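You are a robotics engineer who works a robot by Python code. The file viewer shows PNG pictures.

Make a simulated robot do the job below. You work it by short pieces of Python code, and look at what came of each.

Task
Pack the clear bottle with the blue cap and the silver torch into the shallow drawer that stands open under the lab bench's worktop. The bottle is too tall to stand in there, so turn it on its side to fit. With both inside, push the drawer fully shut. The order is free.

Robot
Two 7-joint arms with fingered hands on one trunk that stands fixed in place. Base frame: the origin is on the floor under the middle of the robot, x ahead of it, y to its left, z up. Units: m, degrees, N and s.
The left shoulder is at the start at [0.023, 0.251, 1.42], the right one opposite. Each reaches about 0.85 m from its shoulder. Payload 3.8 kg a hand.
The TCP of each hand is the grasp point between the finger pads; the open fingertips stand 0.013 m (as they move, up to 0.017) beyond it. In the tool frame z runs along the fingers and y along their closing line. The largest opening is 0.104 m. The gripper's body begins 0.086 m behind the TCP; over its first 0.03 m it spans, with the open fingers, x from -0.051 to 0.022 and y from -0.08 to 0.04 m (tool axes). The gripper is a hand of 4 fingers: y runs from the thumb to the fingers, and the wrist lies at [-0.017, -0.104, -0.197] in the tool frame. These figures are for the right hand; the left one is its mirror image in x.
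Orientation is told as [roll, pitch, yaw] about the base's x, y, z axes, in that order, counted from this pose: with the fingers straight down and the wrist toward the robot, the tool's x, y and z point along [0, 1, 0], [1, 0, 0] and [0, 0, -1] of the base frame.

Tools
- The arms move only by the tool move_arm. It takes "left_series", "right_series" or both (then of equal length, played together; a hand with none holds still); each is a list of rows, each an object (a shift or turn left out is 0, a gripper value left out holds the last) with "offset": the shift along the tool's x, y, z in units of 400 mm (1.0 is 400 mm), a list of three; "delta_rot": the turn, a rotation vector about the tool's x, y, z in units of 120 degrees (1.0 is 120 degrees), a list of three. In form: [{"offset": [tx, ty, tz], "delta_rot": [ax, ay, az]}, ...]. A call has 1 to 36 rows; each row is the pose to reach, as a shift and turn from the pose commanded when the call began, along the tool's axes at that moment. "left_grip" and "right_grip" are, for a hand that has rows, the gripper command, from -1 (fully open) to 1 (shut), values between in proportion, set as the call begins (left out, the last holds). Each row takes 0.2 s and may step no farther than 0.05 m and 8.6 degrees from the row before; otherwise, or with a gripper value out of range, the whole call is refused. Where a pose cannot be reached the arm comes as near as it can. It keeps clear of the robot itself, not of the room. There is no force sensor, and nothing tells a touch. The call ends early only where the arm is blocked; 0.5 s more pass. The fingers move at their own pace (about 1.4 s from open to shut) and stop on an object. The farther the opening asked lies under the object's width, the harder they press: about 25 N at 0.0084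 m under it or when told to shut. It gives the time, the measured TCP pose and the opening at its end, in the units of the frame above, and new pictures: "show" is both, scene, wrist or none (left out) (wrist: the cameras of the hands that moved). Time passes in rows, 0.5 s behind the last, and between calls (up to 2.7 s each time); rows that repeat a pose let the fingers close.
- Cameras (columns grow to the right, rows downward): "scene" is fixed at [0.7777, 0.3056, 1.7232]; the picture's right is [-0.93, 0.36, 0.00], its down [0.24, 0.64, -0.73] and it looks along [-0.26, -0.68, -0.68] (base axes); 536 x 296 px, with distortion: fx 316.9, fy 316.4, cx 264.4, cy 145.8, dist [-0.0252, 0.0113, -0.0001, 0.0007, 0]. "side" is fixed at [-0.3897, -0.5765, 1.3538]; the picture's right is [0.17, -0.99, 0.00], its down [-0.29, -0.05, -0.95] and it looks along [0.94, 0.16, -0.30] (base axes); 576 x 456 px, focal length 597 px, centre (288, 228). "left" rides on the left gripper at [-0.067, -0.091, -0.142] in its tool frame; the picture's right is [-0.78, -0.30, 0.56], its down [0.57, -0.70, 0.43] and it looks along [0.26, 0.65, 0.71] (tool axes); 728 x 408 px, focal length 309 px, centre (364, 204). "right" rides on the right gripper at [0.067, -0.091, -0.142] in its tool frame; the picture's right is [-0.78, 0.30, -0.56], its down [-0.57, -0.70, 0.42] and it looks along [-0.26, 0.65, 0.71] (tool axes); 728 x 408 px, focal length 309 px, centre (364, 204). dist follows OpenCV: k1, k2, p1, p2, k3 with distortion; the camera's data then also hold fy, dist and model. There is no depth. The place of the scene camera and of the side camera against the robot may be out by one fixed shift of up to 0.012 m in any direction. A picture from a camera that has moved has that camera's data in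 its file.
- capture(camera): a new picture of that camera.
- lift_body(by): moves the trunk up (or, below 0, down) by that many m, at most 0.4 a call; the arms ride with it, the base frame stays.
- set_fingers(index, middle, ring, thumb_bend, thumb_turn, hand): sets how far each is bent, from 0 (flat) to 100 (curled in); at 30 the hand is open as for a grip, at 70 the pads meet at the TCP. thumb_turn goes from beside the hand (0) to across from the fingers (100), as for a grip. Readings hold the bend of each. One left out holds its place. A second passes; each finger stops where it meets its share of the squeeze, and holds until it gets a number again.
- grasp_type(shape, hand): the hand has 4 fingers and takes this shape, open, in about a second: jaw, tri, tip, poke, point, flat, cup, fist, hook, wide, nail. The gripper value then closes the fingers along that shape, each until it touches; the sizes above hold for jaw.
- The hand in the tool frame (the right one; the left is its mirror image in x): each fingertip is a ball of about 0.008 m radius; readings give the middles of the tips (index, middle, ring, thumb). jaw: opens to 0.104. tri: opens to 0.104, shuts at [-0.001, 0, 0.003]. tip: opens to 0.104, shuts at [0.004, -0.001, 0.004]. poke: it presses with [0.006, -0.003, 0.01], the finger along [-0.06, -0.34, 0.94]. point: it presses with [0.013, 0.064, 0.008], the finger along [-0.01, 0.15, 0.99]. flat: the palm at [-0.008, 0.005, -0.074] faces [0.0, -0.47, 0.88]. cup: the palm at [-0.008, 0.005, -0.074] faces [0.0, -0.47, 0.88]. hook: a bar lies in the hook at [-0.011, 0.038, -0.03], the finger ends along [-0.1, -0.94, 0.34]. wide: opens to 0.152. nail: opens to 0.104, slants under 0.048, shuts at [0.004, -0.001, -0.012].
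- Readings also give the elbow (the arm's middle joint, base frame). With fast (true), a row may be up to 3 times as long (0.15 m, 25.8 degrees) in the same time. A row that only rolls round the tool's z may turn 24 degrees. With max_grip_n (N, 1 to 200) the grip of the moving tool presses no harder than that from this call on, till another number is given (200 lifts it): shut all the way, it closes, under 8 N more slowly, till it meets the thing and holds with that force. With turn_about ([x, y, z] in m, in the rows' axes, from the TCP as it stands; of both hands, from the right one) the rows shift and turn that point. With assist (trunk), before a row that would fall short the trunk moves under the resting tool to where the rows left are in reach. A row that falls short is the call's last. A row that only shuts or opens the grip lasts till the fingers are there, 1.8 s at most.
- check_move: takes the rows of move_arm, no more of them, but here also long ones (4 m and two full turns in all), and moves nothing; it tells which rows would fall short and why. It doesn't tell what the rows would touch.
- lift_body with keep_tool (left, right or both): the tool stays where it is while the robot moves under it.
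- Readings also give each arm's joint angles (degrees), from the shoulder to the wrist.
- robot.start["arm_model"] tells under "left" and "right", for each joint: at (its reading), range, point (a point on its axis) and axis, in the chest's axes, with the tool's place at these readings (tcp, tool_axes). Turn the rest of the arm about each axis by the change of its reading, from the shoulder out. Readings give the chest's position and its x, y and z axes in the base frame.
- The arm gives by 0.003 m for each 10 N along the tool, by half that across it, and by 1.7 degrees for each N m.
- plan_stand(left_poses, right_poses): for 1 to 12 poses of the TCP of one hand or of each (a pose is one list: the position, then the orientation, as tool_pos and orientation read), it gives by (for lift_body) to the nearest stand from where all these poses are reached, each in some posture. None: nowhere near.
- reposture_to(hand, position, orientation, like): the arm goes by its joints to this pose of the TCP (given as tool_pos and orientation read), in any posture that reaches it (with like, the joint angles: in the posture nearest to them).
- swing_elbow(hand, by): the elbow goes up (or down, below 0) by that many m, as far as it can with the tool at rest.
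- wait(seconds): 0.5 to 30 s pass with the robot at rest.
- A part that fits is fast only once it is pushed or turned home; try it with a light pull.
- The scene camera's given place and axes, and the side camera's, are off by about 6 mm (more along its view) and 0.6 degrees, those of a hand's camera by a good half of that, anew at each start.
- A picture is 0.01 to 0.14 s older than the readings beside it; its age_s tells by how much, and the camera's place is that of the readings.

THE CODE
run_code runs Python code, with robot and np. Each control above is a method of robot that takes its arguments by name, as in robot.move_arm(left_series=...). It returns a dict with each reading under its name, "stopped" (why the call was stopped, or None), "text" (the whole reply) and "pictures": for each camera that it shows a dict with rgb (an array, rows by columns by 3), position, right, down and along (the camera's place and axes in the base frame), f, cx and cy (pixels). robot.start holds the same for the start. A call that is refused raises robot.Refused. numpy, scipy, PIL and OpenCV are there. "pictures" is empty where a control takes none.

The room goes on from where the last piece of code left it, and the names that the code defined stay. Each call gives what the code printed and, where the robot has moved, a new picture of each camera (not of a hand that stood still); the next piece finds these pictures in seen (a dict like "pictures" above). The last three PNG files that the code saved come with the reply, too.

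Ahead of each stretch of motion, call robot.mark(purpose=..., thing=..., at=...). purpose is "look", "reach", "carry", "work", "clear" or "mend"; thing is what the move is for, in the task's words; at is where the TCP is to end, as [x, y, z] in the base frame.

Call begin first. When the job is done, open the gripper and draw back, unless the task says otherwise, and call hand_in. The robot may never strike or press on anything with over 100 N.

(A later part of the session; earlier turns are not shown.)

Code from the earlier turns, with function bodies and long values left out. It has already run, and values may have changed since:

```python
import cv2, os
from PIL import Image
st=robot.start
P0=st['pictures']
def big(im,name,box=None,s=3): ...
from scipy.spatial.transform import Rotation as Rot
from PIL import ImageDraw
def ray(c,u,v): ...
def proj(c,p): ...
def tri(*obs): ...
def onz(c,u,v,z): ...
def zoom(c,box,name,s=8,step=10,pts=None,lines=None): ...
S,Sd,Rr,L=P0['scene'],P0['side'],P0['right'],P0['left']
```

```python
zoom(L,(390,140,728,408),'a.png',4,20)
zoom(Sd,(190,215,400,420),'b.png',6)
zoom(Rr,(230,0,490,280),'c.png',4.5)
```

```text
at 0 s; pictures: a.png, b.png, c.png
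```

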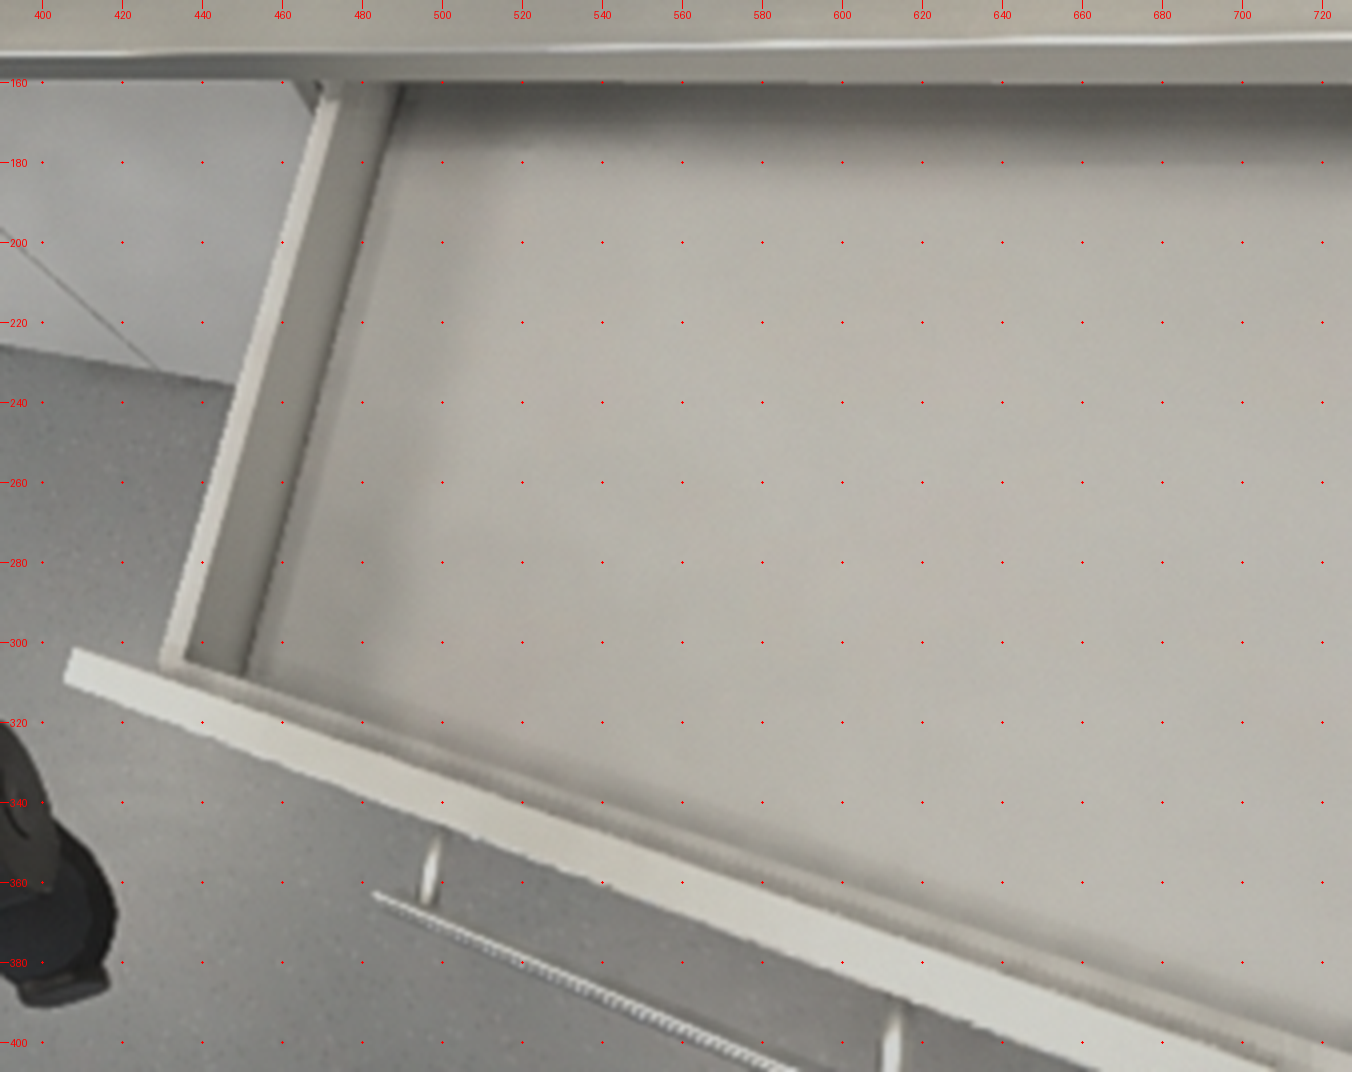

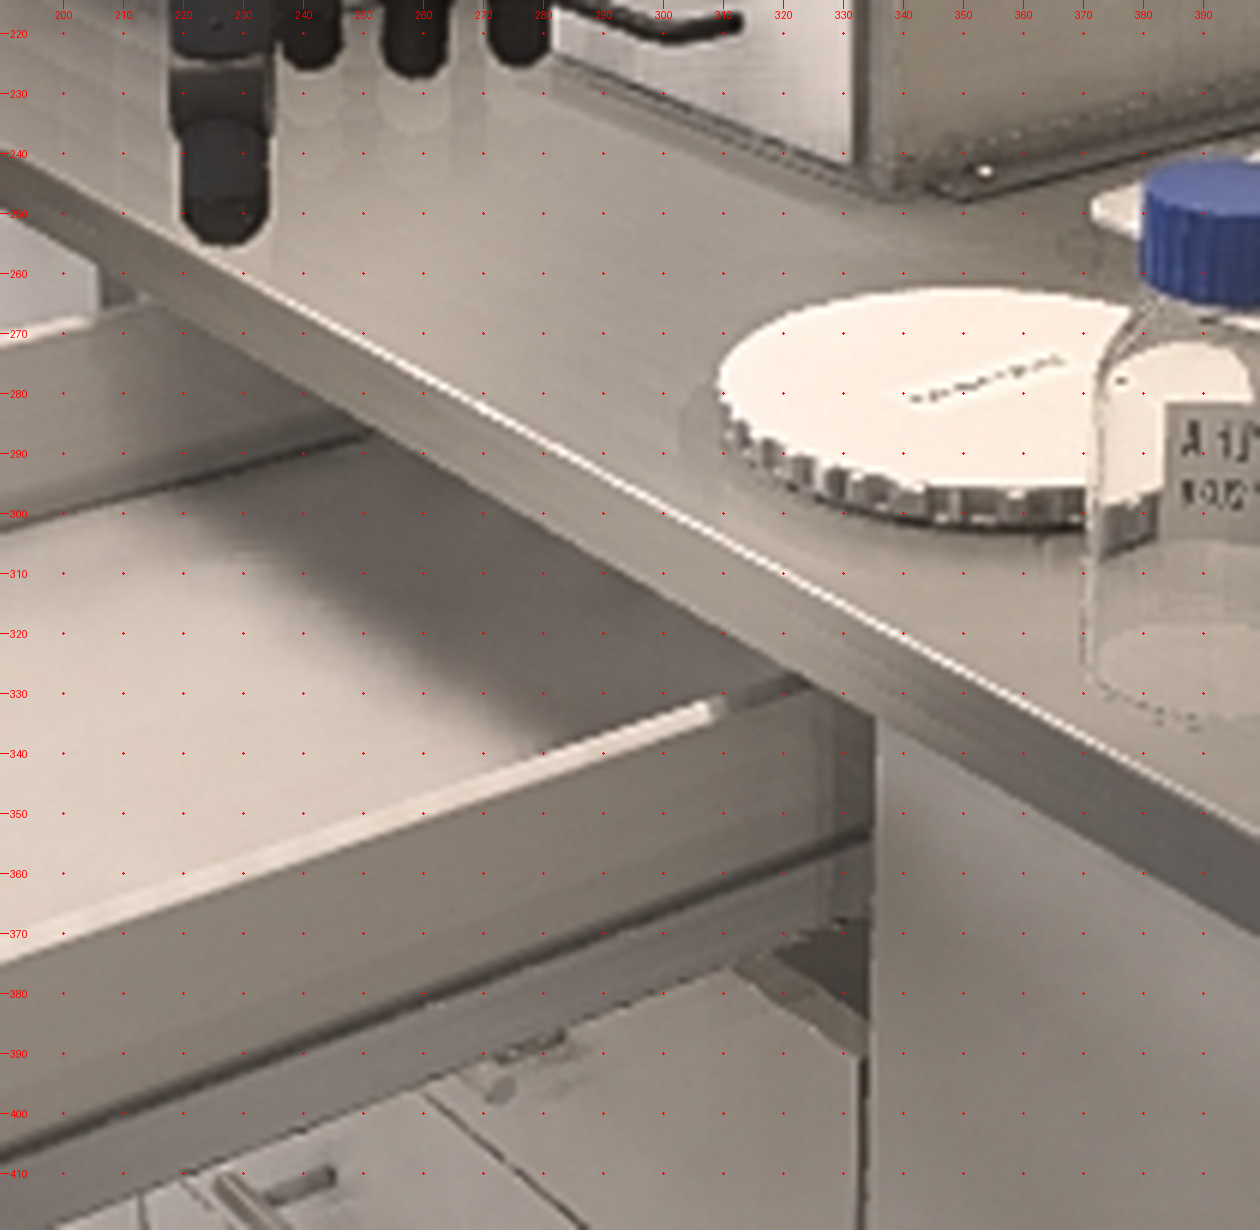

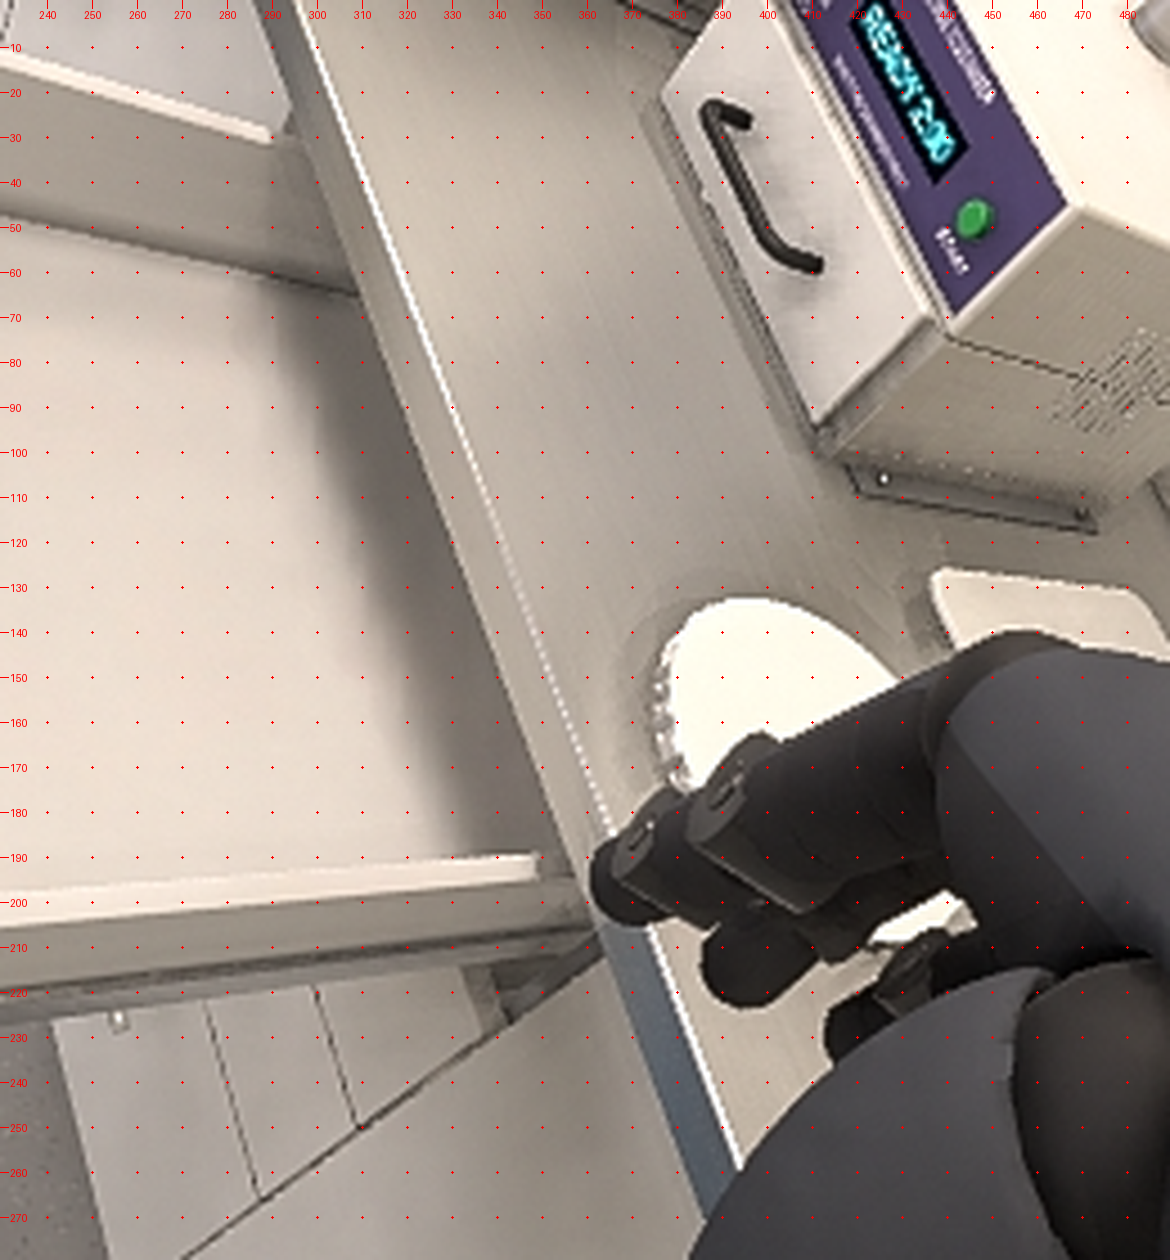

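```python
R0=np.array([[0,1,0],[1,0,0],[0,0,-1]],float).T
def Rof(o): return Rot.from_euler('xyz',o,degrees=True).as_matrix()@R0
def oriof(R): return Rot.from_matrix(R@R0.T).as_euler('xyz',degrees=True)
def tips(r,h): return np.array(r[h+'_tool_pos'])+np.array(r[h+'_fingertips'])@Rof(r[h+'_orientation']).T
tp=list(tips(st,'left'))+list(tips(st,'right'))
zoom(S,(285,70,385,195),'a.png',9,pts=tp)
zoom(Sd,(200,180,300,265),'b.png',9,pts=tp)
zoom(Sd,(10,20,100,100),'c.png',9,pts=tp)
for n,o in dict(A=[(S,339.5,193.3),(Sd,132.5,387.5),(Rr,115,230.7)],B=[(S,334.5,191.3),(Sd,143.3,384.3),(Rr,134.3,229)],C=[(Sd,44,283.8),(L,405,310)],D=[(Sd,53,282.2),(L,407.7,301.3)],E=[(S,326,205.3),(Rr,141,204.7)],G=[(S,336.8,243.5),(Sd,79.5,394),(Rr,65,151.5)],H=[(Sd,46.5,345),(Rr,53.5,33),(L,483,363.5)],gb=[(S,137.3,159.3),(Sd,327.7,189.3),(Rr,446,48)]).items(): print(n,tri(*o))
```

```text
A (array([ 0.3096, -0.2307,  0.8809]), [0.0074, 0.002, 0.0054])
B (array([ 0.3206, -0.2431,  0.8812]), [0.0064, 0.0014, 0.0051])
C (array([0.6707, 0.1203, 0.8688]), [0.0018, 0.0018])
D (array([0.6835, 0.1078, 0.8681]), [0.0015, 0.0015])
E (array([ 0.3595, -0.2208,  0.8493]), [0.0054, 0.0054])
G (array([ 0.383 , -0.1028,  0.8097]), [0.0082, 0.0015, 0.0068])
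H (array([0.539 , 0.0454, 0.7995]), [0.0033, 0.0039, 0.0022])
gb (array([ 0.8967, -0.4505,  1.0431]), [0.0015, 0.0023, 0.001])
at 0 s; pictures: a.png, b.png, c.png
```

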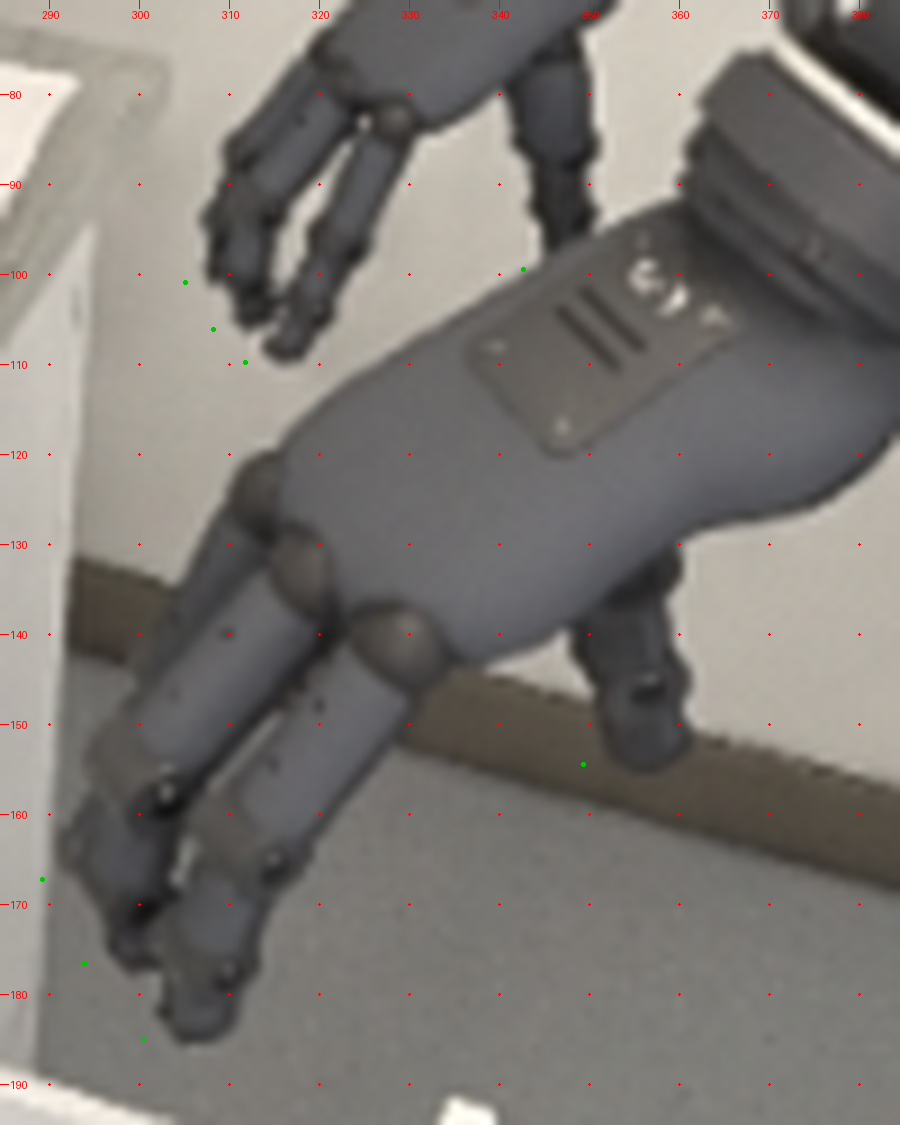

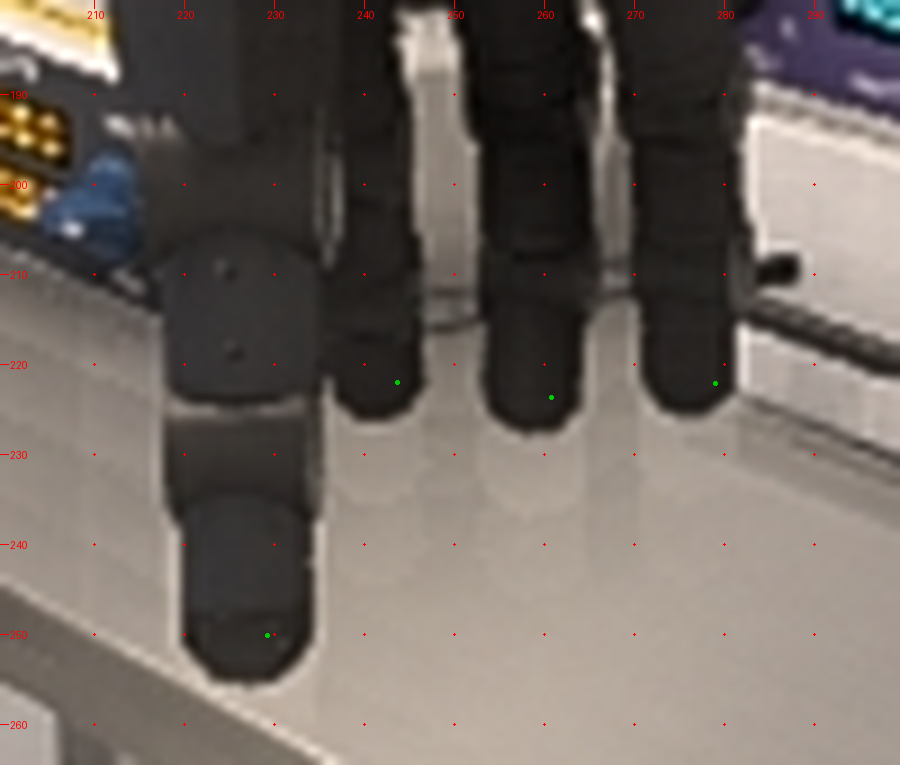

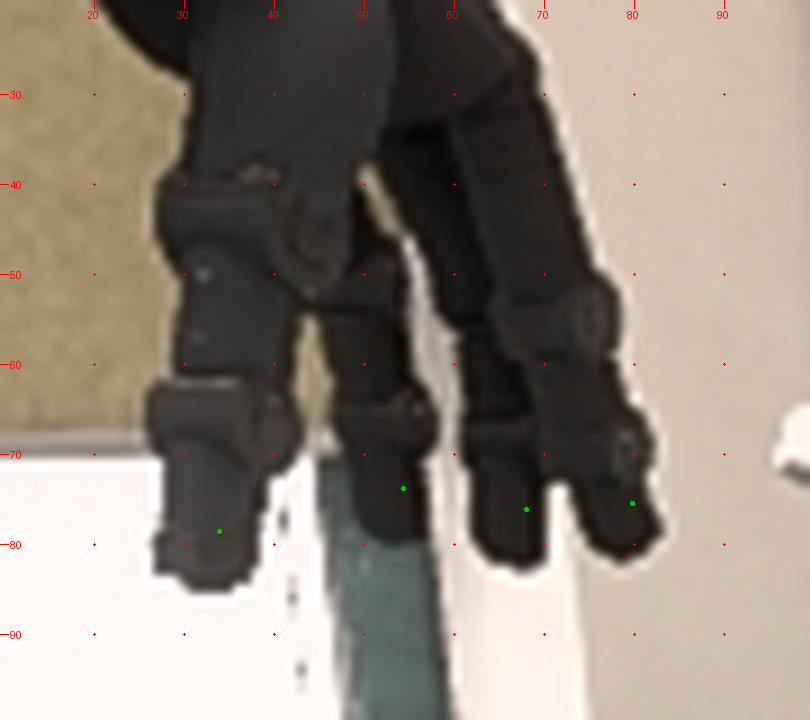

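```python
from scipy.optimize import least_squares
def adj(c,p,pivot=None):
    d=dict(c); R=Rot.from_rotvec(p[3:6]).as_matrix()
    d['position']=np.array(c['position'])+p[:3]
    for k in('right','down','along'): d[k]=R@np.array(c[k])
    return d
cams0={'S':S,'Sd':Sd,'R':Rr,'L':L}
tl,tr=tips(st,'left'),tips(st,'right')
known=[('S',tl[1],299.7,173.3),('S',tl[2],306.7,181),('S',tl[3],356.3,150.5),('S',tr[0],316.3,107),('S',tr[1],312.8,103.3),
('Sd',tr[0],241.3,220.8),('Sd',tr[1],258.8,222.2),('Sd',tr[2],276,220.4),('Sd',tr[3],227,248.5),('Sd',tl[3],33,80),('Sd',tl[2],53,75.5),('Sd',tl[1],66.2,78.5),('Sd',tl[0],78.3,77.5)]
# bench frame: a along edge (to left-forward), b into bench, z
names=['th','aR','aL','bF','tF','zF','awR','awL','bW','zW','zfl','bE','zT','zU','ahR','ahL','bh','zh','wt']
x0=dict(th=np.radians(44),aR=.06,aL=.565,bF=.38,tF=.018,zF=.875,awR=.1,awL=.52,bW=.41,zW=.85,zfl=.79,bE=.71,zT=.91,zU=.88,ahR=.2,ahL=.42,bh=.34,zh=.8,wt=.012)
free={'cap':[('S',250,102.3),('Sd',395.5,245.5)],'sw':[('S',262,99.8),('Sd',489.5,342.3),('R',486.7,353.5)],'tail':[('Sd',452.5,376.5),('R',446,385)],'gb':[('S',137.3,159.3),('Sd',327.7,189.3),('R',446,48)],
'uvc':[('S',138.5,144.5),('Sd',338.7,173.5),('R',467.5,45.5)]}
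def W(g,a,b,z):
    t=g['th'];return np.array([a*np.cos(t)+b*np.sin(t),a*np.sin(t)-b*np.cos(t),z])
def res(x):
    cs={k:adj(c,x[6*i:6*i+6]) for i,(k,c) in enumerate(cams0.items())}
    g=dict(zip(names,x[24:24+len(names)])); fp=x[24+len(names):].reshape(-1,3)
    r=[]
    for i,k in enumerate(cams0):
        sp,sr=(.008,.008) if i<2 else (.003,.005)
        r+=list(x[6*i:6*i+3]/sp)+list(x[6*i+3:6*i+6]/sr)
    def pt(p,obs,s=.6):
        for k,u,v in obs: r.extend((proj(cs[k],p)+0-np.array([u+.5,v+.5]))/s)
    def ln(p,q,obs,s=.6):
        for k,u,v in obs:
            o,d=ray(cs[k],u+.5,v+.5); e=(q-p)/np.linalg.norm(q-p); n=np.cross(p-o,e);n/=np.linalg.norm(n)
            r.append(d@n*cs[k]['f']/s)
    for k,p,u,v in known: pt(p,[(k,u,v)],1.2)
    for p,ob in zip(fp,free.values()): pt(p,ob,.8)
    w=lambda a,b,z:W(g,a,b,z)
    pt(w(g['aR'],g['bF'],g['zF']),[('S',339.5,193.3),('Sd',132.5,387.5),('R',115,230.7)])
    pt(w(g['aR'],g['bF']+g['tF'],g['zF']),[('S',334.5,191.3),('Sd',143.3,384.3),('R',134.3,229)])
    pt(w(g['aL'],g['bF'],g['zF']),[('Sd',44,283.8),('L',405,310)])
    pt(w(g['aL'],g['bF']+g['tF'],g['zF']),[('Sd',53,282.2),('L',407.7,301.3)])
    pt(w(g['awR'],g['bW'],g['zW']),[('S',326,205.3),('R',141,204.7)])
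    pt(w(g['awL'],g['bW'],g['zW']),[('L',435.5,304)])
    pt(w(g['awR'],g['bW'],g['zfl']),[('S',321,217.5)],1)
    pt(w(g['ahR'],g['bh'],g['zh']),[('S',336.8,243.5),('Sd',79.5,394),('R',65,151.5)],1)
    pt(w(g['ahL'],g['bh'],g['zh']),[('Sd',46.5,345),('R',53.5,33),('L',483,363.5)],1.2)
    ln(w(g['awL'],0,g['zfl']),w(g['awL'],1,g['zfl']),[('Sd',96,327.7),('Sd',250,287.3),('R',114,20.3),('R',308,65),('L',450.5,308),('L',490,161)])
    ln(w(g['awR'],0,g['zfl']),w(g['awR'],1,g['zfl']),[('S',233,186.5),('S',321,217.5)])
    ln(w(g['awL'],0,g['zW']),w(g['awL'],1,g['zW']),[('Sd',70,300.5),('Sd',204,269),('R',289,31.7),('R',230,15),('L',473.5,165)])
    ln(w(g['awR'],0,g['zW']),w(g['awR'],1,g['zW']),[('S',242,176.3),('R',347,189.5),('Sd',307,331.5),('Sd',144,386)],1)
    ln(w(0,g['bE'],g['zT']),w(1,g['bE'],g['zT']),[('Sd',238,264.3),('Sd',350,326.3),('Sd',482,398.7),('R',296,0),('R',393,258),('R',365,183),('L',560,151),('L',720,149),('L',400,152.7),('S',268,129.7),('S',243,164)],.8)
    ln(w(0,g['bE'],g['zU']),w(1,g['bE'],g['zU']),[('Sd',205,258),('Sd',335,333.5),('Sd',399,370.5),('R',294,22),('R',386,271),('L',400,159.3),('L',720,160.3)],.8)
    return np.array(r)
X0=np.r_[np.zeros(24),[x0[n] for n in names],np.concatenate([tri(*[(cams0[k],u,v) for k,u,v in ob])[0] for ob in free.values()])]
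sol=least_squares(res,X0,loss='soft_l1')
x=sol.x;print(np.sqrt(np.mean(sol.fun**2)),np.round(sol.fun,1))
cs={k:adj(c,x[6*i:6*i+6]) for i,(k,c) in enumerate(cams0.items())}
camd={k:x[6*i:6*i+6] for i,k in enumerate(cams0)}
g=dict(zip(names,x[24:24+len(names)])); fp=dict(zip(free,x[24+len(names):].reshape(-1,3)))
print({k:v.round(4) for k,v in camd.items()});print({k:round(v,4) for k,v in g.items()},np.degrees(g['th']));print(fp)
cov=np.linalg.pinv(sol.jac.T@sol.jac);print(dict(zip(names,np.sqrt(np.diag(cov))[24:].round(4))))
```

```text
0.47621098676214074 [ 1.   0.2 -0.6 -0.6 -1.   0.5 -0.9 -0.3 -0.7  0.5 -0.9 -0.3  1.2  0.7
  1.2  0.2  0.2  0.2 -0.2 -0.  -0.1  0.1  0.3  0.   0.4 -0.2  0.2  0.4
 -0.6  0.4 -0.   0.5 -0.2  0.7  0.1  0.  -0.4  0.2  0.4  0.3  0.  -0.5
 -0.2 -0.1  0.   0.   0.4 -0.6 -0.  -0.4 -0.3 -0.6 -0.2  0.2  0.1  0.4
 -0.2  0.3  0.6 -0.1  0.1 -0.1 -0.1  0.   0.   0.3 -0.  -0.8 -0.1  0.5
 -0.2 -0.7 -0.2  0.6  0.  -0.2 -0.1 -0.6 -0.3  0.5 -0.2  0.3 -0.   0.1
  0.1 -0.3 -0.  -0.5  0.6  0.2  0.2 -0.5 -0.5 -0.1 -0.  -0.1  0.1  0.
  0.8 -0.2 -0.2  1.1  2.3  0.9 -0.2 -0.1  0.2 -0.  -1.1 -0.   0.3  0.5
  0.6 -0.3  0.1 -0.2 -0.5  0.3 -0.2  0.   0.3  0.6 -0.5  0.2  0.3  0.1
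 -0.3  0.5 -1.6  0.1 -0.  -0.2 -0.3  0.1 -0.2  0.   0.7 -0.5  0.1 -0.
 -0.1  0.4 -1.   0.4 -0.3 -0.2  0.1  0.2  0.4 -0.2 -0.2]
{'S': array([ 0.0077,  0.0016, -0.0044, -0.0051, -0.008 ,  0.0039]), 'Sd': array([-0.0072, -0.0027, -0.0054,  0.0043, -0.0071, -0.0026]), 'R': array([0.0037, 0.0021, 0.0035, 0.0008, 0.001 , 0.0009]), 'L': array([-0.0005, -0.    , -0.0003,  0.0003,  0.0016,  0.0001])}
{'th': np.float64(0.7826), 'aR': np.float64(0.0646), 'aL': np.float64(0.5548), 'bF': np.float64(0.3882), 'tF': np.float64(0.0169), 'zF': np.float64(0.8734), 'awR': np.float64(0.1079), 'awL': np.float64(0.5116), 'bW': np.float64(0.4177), 'zW': np.float64(0.8419), 'zfl': np.float64(0.7643), 'bE': np.float64(0.7263), 'zT': np.float64(0.911), 'zU': np.float64(0.8825), 'ahR': np.float64(0.2083), 'ahL': np.float64(0.4122), 'bh': np.float64(0.3488), 'zh': np.float64(0.8035), 'wt': np.float64(-0.2038)} 44.837754391272526
{'cap': array([ 0.50374726, -0.59979727,  1.04973149]), 'sw': array([ 0.40659162, -0.73638253,  0.94342343]), 'tail': array([ 0.34032993, -0.68074683,  0.9226137 ]), 'gb': array([ 0.91286307, -0.45257592,  1.04141903]), 'uvc': array([ 0.89768009, -0.47757227,  1.07902858])}
{'th': np.float64(0.0028), 'aR': np.float64(0.0024), 'aL': np.float64(0.0042), 'bF': np.float64(0.0014), 'tF': np.float64(0.0006), 'zF': np.float64(0.002), 'awR': np.float64(0.0026), 'awL': np.float64(0.0042), 'bW': np.float64(0.0016), 'zW': np.float64(0.0023), 'zfl': np.float64(0.0028), 'bE': np.float64(0.0036), 'zT': np.float64(0.0032), 'zU': np.float64(0.0034), 'ahR': np.float64(0.0031), 'ahL': np.float64(0.0039), 'bh': np.float64(0.0017), 'zh': np.float64(0.0027), 'wt': np.float64(0.0)}
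at 0 s; pictures: none, as the robot has not moved
```

```python
def fix(c,k):
    d=adj(c,camd[k]); d['cx']=c['cx']-.5; d['cy']=c['cy']-.5; return d
cS,cSd,cR,cL=[fix(cams0[k],k) for k in('S','Sd','R','L')]
th=g['th'];ea=np.array([np.cos(th),np.sin(th),0]);eb=np.array([np.sin(th),-np.cos(th),0]);ez=np.array([0,0,1.])
def B(a,b,z): return a*ea+b*eb+z*ez
def toB(p): return np.array([p@ea,p@eb,p[2]]).round(4)
def circ(c,ax,r,n=40):
    ax=ax/np.linalg.norm(ax);u=np.cross(ax,[.3,.2,1.1]);u/=np.linalg.norm(u);v=np.cross(ax,u)
    t=np.linspace(0,2*np.pi,n)[:,None];return c+r*(np.cos(t)*u+np.sin(t)*v)
def linedist(c,u,v,p,e):
    o,d=ray(c,u,v);n=np.cross(d,e);n/=np.linalg.norm(n);return abs((o-p)@n)
bc=fp['cap'].copy()
print('bottle r',[round(linedist(cSd,u,v,bc,ez),4) for u,v in[(370,322),(414.5,322),(372,282),(416.3,282),(380,252),(410.8,252)]],toB(bc))
print('bottom',onz(cSd,392,325.5,.911))
# torch barrel
ob=[(cSd,480,347),(cSd,465,358),(cSd,475,376.5),(cSd,505,358),(cR,455,365.5),(cR,475,348),(cR,467,384),(cR,488,366),(cS,270,101.5),(cS,268,107.5)]
def rt(x):
    p=x[:3];e=np.array([np.cos(x[3])*np.cos(x[4]),np.sin(x[3])*np.cos(x[4]),np.sin(x[4])])
    r=[(linedist(c,u,v,p,e)-x[5])/.001 for c,u,v in ob]
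    r+=list((p-fp['tail'])/.002); r+=list(np.cross(fp['sw']-ez*(x[5]+.003)-p,e)/.002)
    return r
s=least_squares(rt,np.r_[fp['tail'],-.7,.05,.016]);print(s.x,np.degrees(s.x[3:5]),np.round(s.fun,1))
tp0=s.x[:3];te=np.array([np.cos(s.x[3])*np.cos(s.x[4]),np.sin(s.x[3])*np.cos(s.x[4]),np.sin(s.x[4])]);trad=s.x[5]
TL=[circ(tp0+te*l,te,r) for l,r in[(0.003,trad),(.05,trad),(.105,trad),(.125,.0225),(.15,.0225)]]
BL=[circ(np.r_[bc[:2],z],ez,r) for z,r in[(.913,.035),(1.0,.035),(1.025,.024),(1.049,.024)]]
zoom(cSd,(355,230,555,400),'a.png',6,0,lines=TL+BL)
zoom(cR,(410,310,540,408),'b.png',7,0,lines=TL)
zoom(cS,(215,65,325,165),'c.png',8,0,lines=TL+BL)
print((fp['sw']-tp0)@te)
```

```text
bottle r [np.float64(0.0345), np.float64(0.0366), np.float64(0.0339), np.float64(0.0354), np.float64(0.0233), np.float64(0.0242)] [-0.0657  0.7805  1.0497]
bottom [ 0.5066 -0.6011  0.911 ]
[ 0.33916782 -0.68205834  0.92239174 -0.73264021  0.05963507  0.01404219] [-41.97719191   3.41683806] [ 1.5 -0.7 -0.1  0.7 -1.3 -0.1  0.2  1.4 -1.4  0.  -0.6 -0.7 -0.1 -0.3
 -0.5 -2.4]
0.08755730523187255
at 0 s; pictures: a.png, b.png, c.png
```

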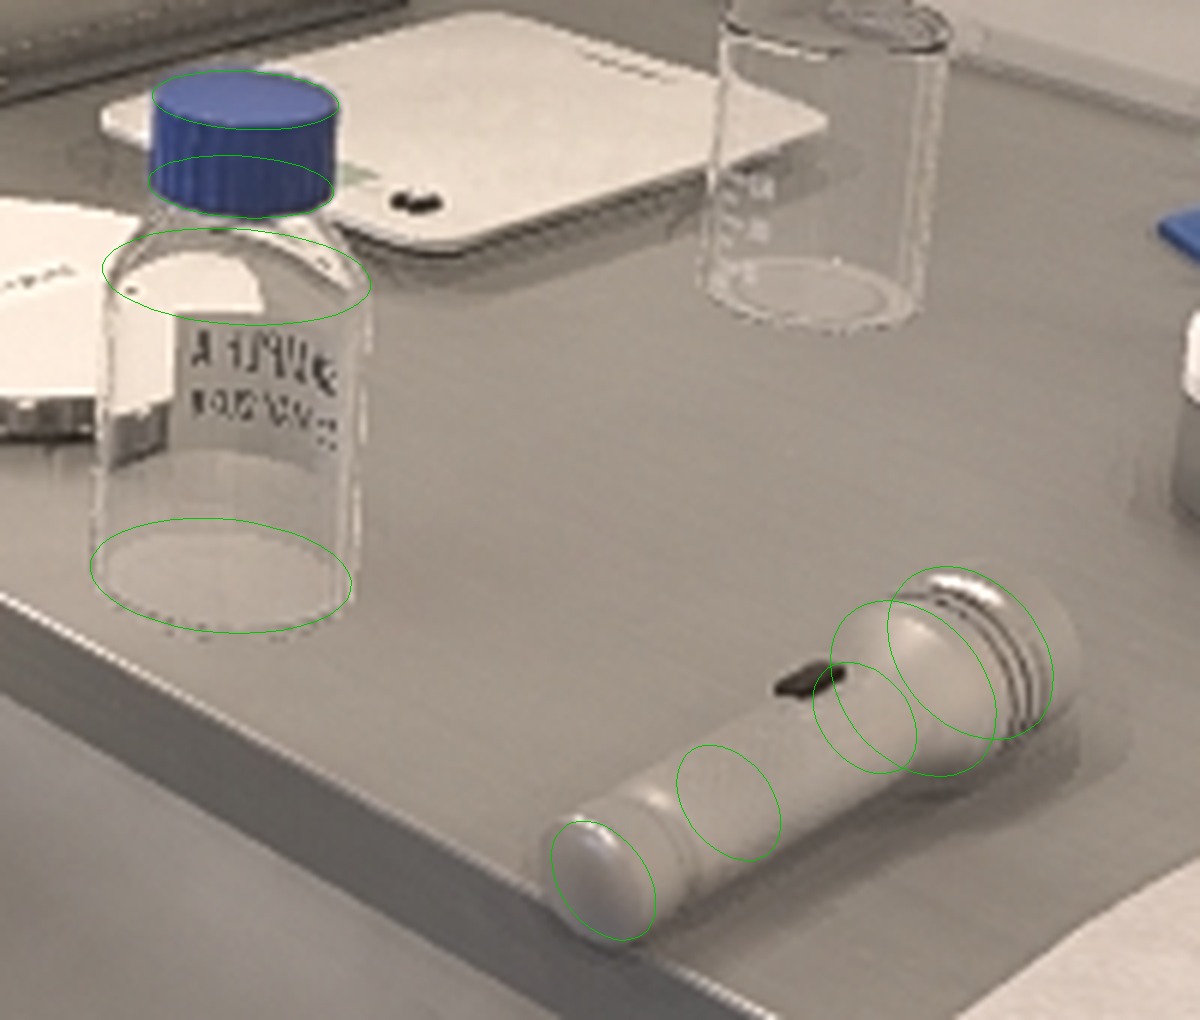

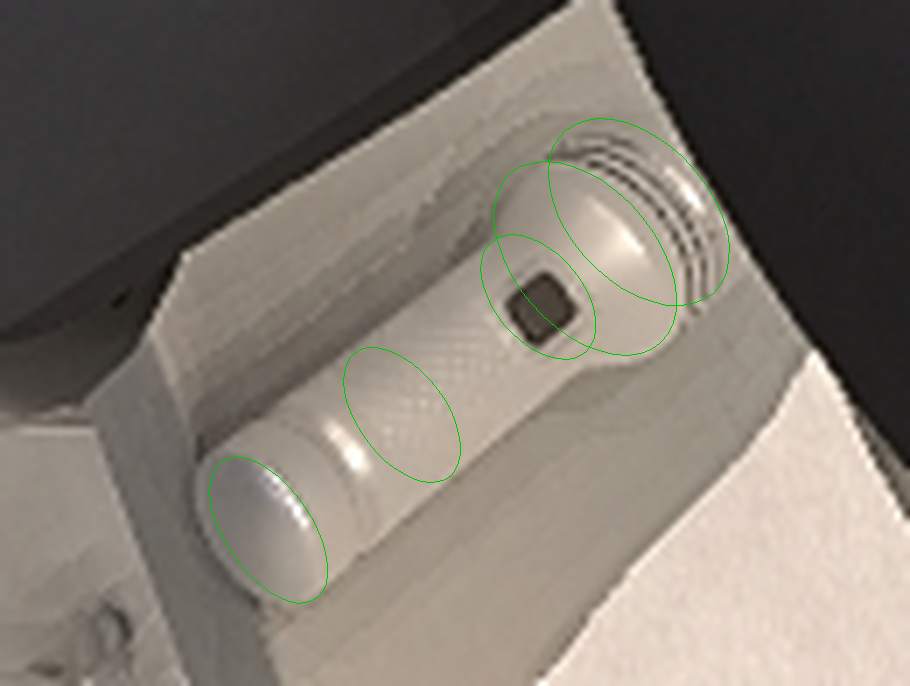

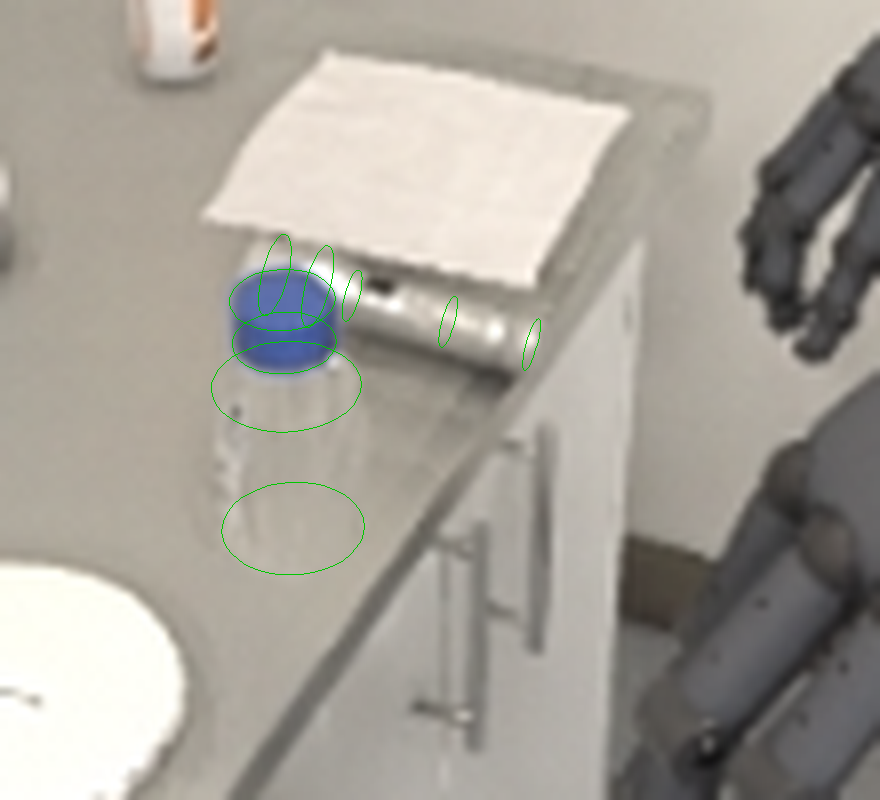

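```python
AM=st['arm_model']
def fk(h,q,chest=None):
    m=AM[h];R=np.eye(3);t=np.zeros(3);pts=[]
    for i in range(7):
        p=np.array(m['point'][i]);a=np.array(m['axis'][i]);a/=np.linalg.norm(a)
        pts.append(R@p+t)
        Ri=Rot.from_rotvec(a*np.radians(q[i]-m['at'][i])).as_matrix()
        t=R@(p-Ri@p)+t;R=R@Ri
    P=R@np.array(m['tcp'])+t;T=R@np.array(m['tool_axes']).T;pts=np.array(pts)
    if chest is not None:
        cp,cR_=chest;P=cp+cR_@P;T=cR_@T;pts=cp+pts@cR_.T
    return P,T,pts
def chest_of(r): return np.array(r['chest position']),np.array(r['chest axes']).T
ch0=chest_of(st)
print(fk('right',st['right_joint angles'],ch0))
def ik(h,P,T,q0,chest,wq=1e-3,qref=None):
    rg=np.array(AM[h]['range']);q0=np.clip(q0,rg[:,0]+1,rg[:,1]-1);qr=q0 if qref is None else qref
    def f(q):
        p,t,_=fk(h,q,chest);return np.r_[(p-P)*10,Rot.from_matrix(t@T.T).as_rotvec()*2,np.radians(q-qr)*wq]
    s=least_squares(f,q0,bounds=(rg[:,0],rg[:,1]));return s.x,np.linalg.norm(s.fun[:3])/10,np.degrees(np.linalg.norm(s.fun[3:6])/2)
def Rz(d): return Rot.from_euler('z',d,degrees=True).as_matrix()
def Rt(ax,d): return Rot.from_euler(ax,d,degrees=True).as_matrix()
def side(psi): return Rz(psi)@np.array([[0,0,1],[0,-1,0],[1,0,0]],float).T
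def down(yaw): return Rz(yaw)@R0
def pose(P,T): return [float(v) for v in np.r_[P,oriof(T)]]
bot=np.array([.505,-.6005,.911])
tg=tp0+te*.07
cand={'bot0':(bot+[0,0,.06],side(0)),'bot15':(bot+[0,0,.06],side(15)),'bot30':(bot+[0,0,.06],side(30)),
'place':(B(.37,.56,.795),down(45)),'place2':(B(.22,.55,.78),down(45)),
'torch':(tg,down(48)),'torch_t15':(tg,down(48)@Rt('y',-15)),'torch_t25':(tg,down(48)@Rt('y',-25)),'torchrev':(tg,down(-132)),
'push':(B(.2,.74,.81),down(-45)@Rt('x',-45))}
for k,(P,T) in cand.items():
    r=robot.plan_stand(right_poses=[pose(P,T)]);print(k,P.round(3),T[:,2].round(2),r['text'] if isinstance(r,dict) else r)
```

```text
(array([ 0.28916485, -0.40173179,  1.12951819]), array([[ 2.03374055e-04,  9.99947471e-01,  1.12975518e-03],
       [ 1.00000177e+00, -2.38619227e-04, -1.03881579e-03],
       [-1.03313092e-03,  1.13058577e-03, -9.99949127e-01]]), array([[ 0.02341098, -0.18090165,  1.41893859],
       [ 0.02341213, -0.2500018 ,  1.41893493],
       [ 0.02282363, -0.33433987,  1.46627487],
       [ 0.04230125, -0.5415233 ,  1.55838462],
       [ 0.09909766, -0.51816974,  1.47984354],
       [ 0.18454328, -0.4183558 ,  1.32593827],
       [ 0.21763225, -0.41835663,  1.28205058]]))
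bot0 [ 0.505 -0.6    0.971] [1. 0. 0.] by: -0.2
bot15 [ 0.505 -0.6    0.971] [0.97 0.26 0.  ] by: -0.2
bot30 [ 0.505 -0.6    0.971] [0.87 0.5  0.  ] by: -0.2
place [ 0.657 -0.136  0.795] [ 0.  0. -1.] by: -0.4
place2 [ 0.544 -0.235  0.78 ] [ 0.  0. -1.] by: -0.2
torch [ 0.391 -0.729  0.927] [ 0.  0. -1.] by: None
torch_t15 [ 0.391 -0.729  0.927] [ 0.19 -0.17 -0.97] by: -0.3
torch_t25 [ 0.391 -0.729  0.927] [ 0.31 -0.28 -0.91] by: -0.3
torchrev [ 0.391 -0.729  0.927] [ 0.  0. -1.] by: -0.4
push [ 0.664 -0.384  0.81 ] [ 0.5  -0.5  -0.71] by: -0.3
at 0 s; pictures: scene, side
```

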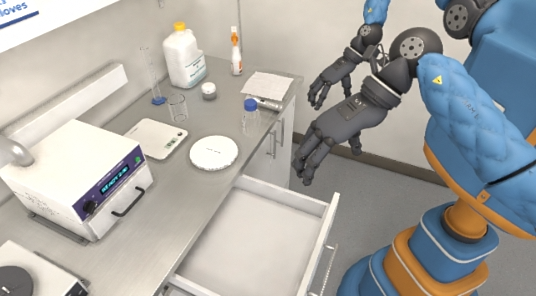

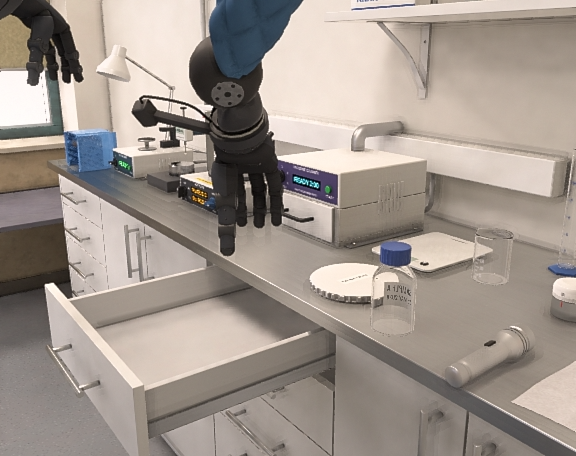

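```python
from scipy.interpolate import CubicSpline, PchipInterpolator
from scipy.spatial.transform import RotationSpline, Slerp
print('bench end',toB(onz(cS,302.5,77,.911)),'wall foot',toB(onz(cS,400,170,0)),toB(onz(cS,295,143,0)))
print('disc',toB(onz(cSd,354,278,.925)),onz(cSd,354,278,.925),onz(cSd,309,278,.925))
def cur(r,h): return np.array(r[h+'_tool_pos']),Rof(r[h+'_orientation'])
def path(wps,vmax=.04,wmax=7.5,n=None,ease=(True,True)):
    """wps: list of (P,T); smooth spline, rows within limits"""
    Ps=np.array([w[0] for w in wps]);Rs=Rot.from_matrix([w[1] for w in wps])
    d=[max(np.linalg.norm(Ps[i+1]-Ps[i])/vmax,np.degrees((Rs[i].inv()*Rs[i+1]).magnitude())/wmax,.3) for i in range(len(wps)-1)]
    t=np.r_[0,np.cumsum(d)]
    sp=PchipInterpolator(t,Ps) if len(wps)>2 else (lambda s:Ps[0]+(np.asarray(s)/t[-1])[...,None]*(Ps[1]-Ps[0]))
    rv=(Rs[0].inv()*Rs).as_rotvec(); rs_=PchipInterpolator(t,rv) if len(wps)>2 else (lambda s:(np.asarray(s)/t[-1])[...,None]*rv[1])
    rs=lambda s:Rs[0]*Rot.from_rotvec(rs_(s))
    s=np.linspace(0,t[-1],600);p=sp(s);R=rs(s)
    c=np.r_[0,np.cumsum(np.maximum(np.linalg.norm(np.diff(p,axis=0),axis=1)/vmax,np.degrees((R[:-1].inv()*R[1:]).magnitude())/wmax))]
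    e0=[.4,.75] if ease[0] else [];e1=[.7,.4,.15] if ease[1] else []
    if n is None: n=len(e0)+len(e1)+max(0,int(np.ceil(c[-1]-sum(e0)-sum(e1))))
    w=np.array(e0+[1.]*(n-len(e0)-len(e1))+e1);u=np.cumsum(w)/w.sum()*c[-1]
    ss=np.interp(u,c,s);return [(a,b) for a,b in zip(sp(ss),rs(ss).as_matrix())]
def rows(P0_,T0,ps):
    return [dict(offset=[float(v) for v in T0.T@(P-P0_)/.4],delta_rot=[float(v) for v in np.degrees(Rot.from_matrix(T0.T@T).as_rotvec())/120]) for P,T in ps]
def sim(h,q,ps,chest,every=3):
    q=np.array(q,float)
    for i,(P,T) in enumerate(ps):
        q,e,a=ik(h,P,T,q,chest,wq=.02)
        if i%every==0 or i==len(ps)-1:
            pts=fk(h,q,chest)[2];print(i,P.round(3),q.round(0),'el',pts[3].round(2),'d',np.linalg.norm(pts[5]-pts[1]).round(3),'err',round(e,4),round(a,1))
    return q
ch3=(ch0[0]-[0,0,.3],ch0[1])
print('max reach',max(np.linalg.norm(np.diff(fk('right',[0,30,0,e,0,0,0])[2][[1,5]],axis=0)) for e in range(2,40)))
Ps,Ts=cur(st,'right');Ps=Ps-[0,0,.3]
phi=10
Tb=side(5)@Rt('y',-phi);print(Tb.round(2))
hz=np.array([np.cos(np.radians(5)),np.sin(np.radians(5)),0])
Pb=bot+[0,0,.062]+hz*.003
Ppre=Pb-hz*.10+[0,0,.012]
def mid(T1,T2,f): return Slerp([0,1],Rot.from_matrix([T1,T2]))(f).as_matrix()
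p1=path([(Ps,Ts),(np.array([.345,-.52,.94]),mid(Ts,Tb,.6)),(Ppre,Tb)])
q=sim('right',st['right_joint angles'],p1,ch3)
q=sim('right',q,path([(Ppre,Tb),(Pb,Tb)]),ch3)
Tp=down(45)@Rt('y',-phi)
p2=path([(Pb,Tb),(Pb+[-.01,.01,.06],Tb),(B(.13,.62,1.04),mid(Tb,Tp,.45)),(B(.34,.56,.93),Tp),(B(.36,.56,.80),Tp)])
print(len(p2));q=sim('right',q,p2,ch3)
Tt=down(48)@Rt('y',-20)
p3=path([(B(.36,.56,.80),Tp),(B(.33,.56,.95),Tp),(B(0,.65,1.02),Tt),(tg+[0,0,.08],Tt),(tg,Tt)])
print(len(p3));q=sim('right',q,p3,ch3)
```

```text
bench end [-0.5282  0.73    0.911 ] wall foot [-1.0552  0.091   0.    ] [-1.019   0.8948  0.    ]
disc [0.103  0.8487 0.925 ] [ 0.6715 -0.5292  0.925 ] [ 0.6581 -0.4443  0.925 ]
max reach 0.6227757762124841
[[ 0.17  0.09  0.98]
 [ 0.02 -1.    0.09]
 [ 0.98  0.   -0.17]]
0 [ 0.293 -0.408  0.834] [  5. 119. -49. 143.   6. -28. 106.] el [ 0.03 -0.54  1.26] d 0.256 err 0.0 0.0
3 [ 0.305 -0.441  0.872] [ 33. 121. -73. 140.  -6. -20. 124.] el [-0.05 -0.54  1.24] d 0.269 err 0.0 0.0
6 [ 0.323 -0.479  0.909] [ 58. 124. -92. 136. -12. -17. 138.] el [-0.11 -0.54  1.2 ] d 0.287 err 0.0 0.0
9 [ 0.344 -0.519  0.939] [  78.  125. -105.  133.  -14.  -20.  151.] el [-0.13 -0.53  1.15] d 0.303 err 0.0 0.0
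12 [ 0.371 -0.561  0.964] [  95.  123. -115.  129.  -15.  -28.  163.] el [-0.13 -0.53  1.1 ] d 0.32 err 0.0 0.0
15 [ 0.402 -0.601  0.982] [ 112.  120. -126.  125.  -14.  -39.  172.] el [-0.1  -0.54  1.05] d 0.341 err 0.0 0.0
17 [ 0.408 -0.609  0.985] [ 118.  120. -129.  123.  -13.  -41.  172.] el [-0.09 -0.54  1.04] d 0.346 err 0.0 0.0
0 [ 0.42  -0.608  0.984] [ 121.  118. -132.  122.  -13.  -42.  172.] el [-0.08 -0.54  1.03] d 0.352 err 0.0 0.0
3 [ 0.492 -0.602  0.975] [ 136.  107. -147.  113.   -8.  -45.  172.] el [-0.01 -0.56  1.05] d 0.39 err 0.0072 2.5
5 [ 0.508 -0.6    0.973] [ 136.  103. -147.  112.   -5.  -44.  172.] el [ 0.   -0.57  1.06] d 0.398 err 0.0122 4.4
28
0 [ 0.505 -0.599  0.988] [ 137.  103. -147.  113.   -5.  -46.  172.] el [ 0.   -0.57  1.06] d 0.394 err 0.0076 2.7
3 [ 0.502 -0.537  1.037] [ 137.  102. -143.  122.   -3.  -51.  162.] el [ 0.01 -0.57  1.07] d 0.353 err 0.0 0.0
6 [ 0.511 -0.455  1.039] [ 134.   98. -140.  126.   -2.  -45.  147.] el [ 0.02 -0.57  1.09] d 0.333 err 0.0 0.0
9 [ 0.522 -0.382  1.04 ] [ 134.   89. -139.  127.    8.  -39.  129.] el [ 0.06 -0.57  1.12] d 0.33 err 0.0 0.0
12 [ 0.538 -0.319  1.038] [ 138.   76. -142.  123.   22.  -31.  110.] el [ 0.1  -0.56  1.17] d 0.348 err 0.0 0.0
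15 [ 0.561 -0.269  1.026] [ 140.   58. -147.  114.   41.  -20.   90.] el [ 0.16 -0.52  1.24] d 0.388 err 0.0 0.0
18 [ 0.588 -0.222  1.004] [ 133.   43. -142.  101.   88.  -17.   36.] el [ 0.22 -0.46  1.27] d 0.442 err 0.0 0.0
21 [ 0.624 -0.172  0.958] [ 116.   31. -127.   81.  108.  -33.   -2.] el [ 0.29 -0.4   1.23] d 0.51 err 0.0 0.0
24 [ 0.647 -0.146  0.849] [ 102.   22. -128.   69.  107.  -26.   -5.] el [ 0.33 -0.35  1.16] d 0.544 err 0.0 0.0
27 [ 0.65  -0.143  0.8  ] [  96.   20. -128.   65.  106.  -23.   -7.] el [ 0.33 -0.34  1.13] d 0.556 err 0.0 0.0
25
0 [ 0.65  -0.143  0.815] [  98.   21. -128.   66.  106.  -24.   -6.] el [ 0.33 -0.34  1.14] d 0.552 err 0.0 0.0
3 [ 0.638 -0.155  0.92 ] [ 111.   26. -126.   75.  109.  -33.   -6.] el [ 0.31 -0.37  1.2 ] d 0.529 err 0.0 0.0
6 [ 0.585 -0.225  0.986] [ 124.   41. -129.   91.  106.  -37.   -6.] el [ 0.25 -0.44  1.25] d 0.475 err 0.0 0.0
9 [ 0.526 -0.322  1.008] [ 135.   60. -133.  104.  101.  -43.  -13.] el [ 0.17 -0.52  1.23] d 0.427 err 0.0 0.0
12 [ 0.473 -0.425  1.019] [ 144.   80. -133.  107.  100.  -56.  -30.] el [ 0.09 -0.56  1.17] d 0.416 err 0.0 0.0
15 [ 0.436 -0.535  1.019] [ 148.   92. -130.   97.  103.  -69.  -50.] el [ 0.04 -0.57  1.12] d 0.457 err 0.0 0.0
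18 [ 0.409 -0.648  1.016] [ 150.   93. -129.   75.  109.  -77.  -72.] el [ 0.04 -0.57  1.11] d 0.528 err 0.0 0.0
21 [ 0.391 -0.729  0.975] [ 140.   87. -134.   51.  124.  -76.  -94.] el [ 0.06 -0.57  1.13] d 0.585 err 0.0 0.0
24 [ 0.391 -0.729  0.927] [ 135.   88. -138.   52.  131.  -69.  -99.] el [ 0.06 -0.57  1.13] d 0.583 err 0.0 0.0
at 0 s; pictures: none, as the robot has not moved
```

```python
rng=np.random.default_rng(0)
rg=np.array(AM['right']['range'])
def fam(P,T,chest,N=40):
    out=[]
    for i in range(N):
        q0=rng.uniform(rg[:,0],rg[:,1]);q,e,a=ik('right',P,T,q0,chest,wq=1e-4)
        if e<.001 and a<.3: out.append((fk('right',q,chest)[2][3].round(2),q.round(0),np.min(np.minimum(q-rg[:,0],rg[:,1]-q)).round(0)))
    out.sort(key=lambda o:(o[1][5]>0,o[0][2]))
    for o in out: print(*o)
for psi in(5,25):
    print('psi',psi);fam(Pb,side(psi)@Rt('y',-phi),ch3,30)
```

```text
psi 5
[ 0.02 -0.49  0.9 ] [ -7.  45.  23. 110.  -0. -43. 129.] 34.0
[ 0.27 -0.23  0.91] [ 49.  -9.  74. 110.  17. -61.  21.] 14.0
[ 0.27 -0.23  0.91] [ 48.  -9.  72. 110.  17. -61.  22.] 14.0
[ 0.01 -0.55  1.01] [-23.  69.  16. 110. -11. -46. 169.] 3.0
[ 0.03 -0.57  1.11] [  91.   93. -114.  110.  -16.  -51. -164.] 8.0
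[ 0.04 -0.57  1.12] [  46.   93.  -71.  110.  -17.  -52. -161.] 11.0
[ 0.1  -0.55  1.21] [ -26.  111.  -16.  110.  -18.  -58. -135.] 34.0
[ 0.15 -0.32  0.83] [  20.    8.   46.  110. -164.   50. -117.] 0.0
[ 0.16 -0.31  0.83] [  22.    6.   48.  110. -164.   51. -120.] 0.0
[ 0.15 -0.32  0.83] [  20.    8.   46.  110. -164.   50. -117.] 0.0
[ 0.22 -0.25  0.86] [  36.   -4.   61.  110. -162.   57. -143.] 2.0
[ 0.27 -0.23  0.91] [  49.   -9.   74.  110. -163.   61. -159.] 1.0
[ 0.29 -0.22  0.94] [  55.  -11.   80.  110. -164.   63. -167.] 0.0
[ 0.03 -0.57  1.1 ] [-61.  86.  40. 110. 164.  50.  13.] 0.0
[ 0.03 -0.57  1.1 ] [-66.  86.  44. 110. 164.  51.  14.] 0.0
[ 0.03 -0.57  1.1 ] [-61.  86.  40. 110. 164.  50.  13.] 0.0
[ 0.03 -0.57  1.11] [  95.   93. -118.  110.  164.   51.   16.] 0.0
psi 25
[ 0.11 -0.4   0.84] [ 14.  23.  47.  99.  50. -54.  49.] 45.0
[ 0.28 -0.3   0.92] [ 52.   3.  79.  99.  27. -83.  12.] 26.0
[ 0.34 -0.3   1.07] [ 83.   5. 106.  99.   2. -92. -21.] 23.0
[ 0.01 -0.57  1.1 ] [ 100.   98. -121.   99.  -45.  -20. -142.] 26.0
[ 0.02 -0.57  1.12] [  63.   96.  -89.   99.  -49.  -23. -133.] 39.0
[ 0.34 -0.33  1.12] [ 94.   9. 116.  99.  -9. -91. -33.] 24.0
[ 0.2  -0.48  1.26] [135.  43. 147.  99. -44. -66. -82.] 0.0
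[-0.01 -0.56  1.04] [-39.  73.  30.  99. 164.  13.  -3.] 0.0
[-0.01 -0.56  1.04] [-39.  73.  30.  99. 164.  13.  -3.] 0.0
[ 0.01 -0.57  1.1 ] [ 106.   98. -126.   99.  137.   19.   35.] 21.0
[ 0.01 -0.57  1.11] [  78.   97. -102.   99.  132.   22.   44.] 32.0
[ 0.02 -0.57  1.13] [ 51.  97. -78.  99. 130.  25.  49.] 34.0
[ 0.02 -0.57  1.13] [ 43.  97. -71.  99. 129.  25.  51.] 35.0
[ 0.04 -0.57  1.16] [  7. 101. -41.  99. 126.  31.  60.] 38.0
[ 0.32 -0.37  1.19] [107.  17. 127.  99. 159.  87. 131.] 5.0
[ 0.1  -0.55  1.22] [-25. 116. -27.  99. 127.  46.  78.] 31.0
[ 0.26 -0.43  1.24] [122.  30. 139.  99. 145.  77. 113.] 8.0
[ 0.2  -0.48  1.26] [134.  43. 147.  99. 136.  66.  99.] 0.0
[ 0.2  -0.48  1.26] [135.  43. 147.  99. 136.  66.  98.] 0.0
at 0 s; pictures: none, as the robot has not moved
```

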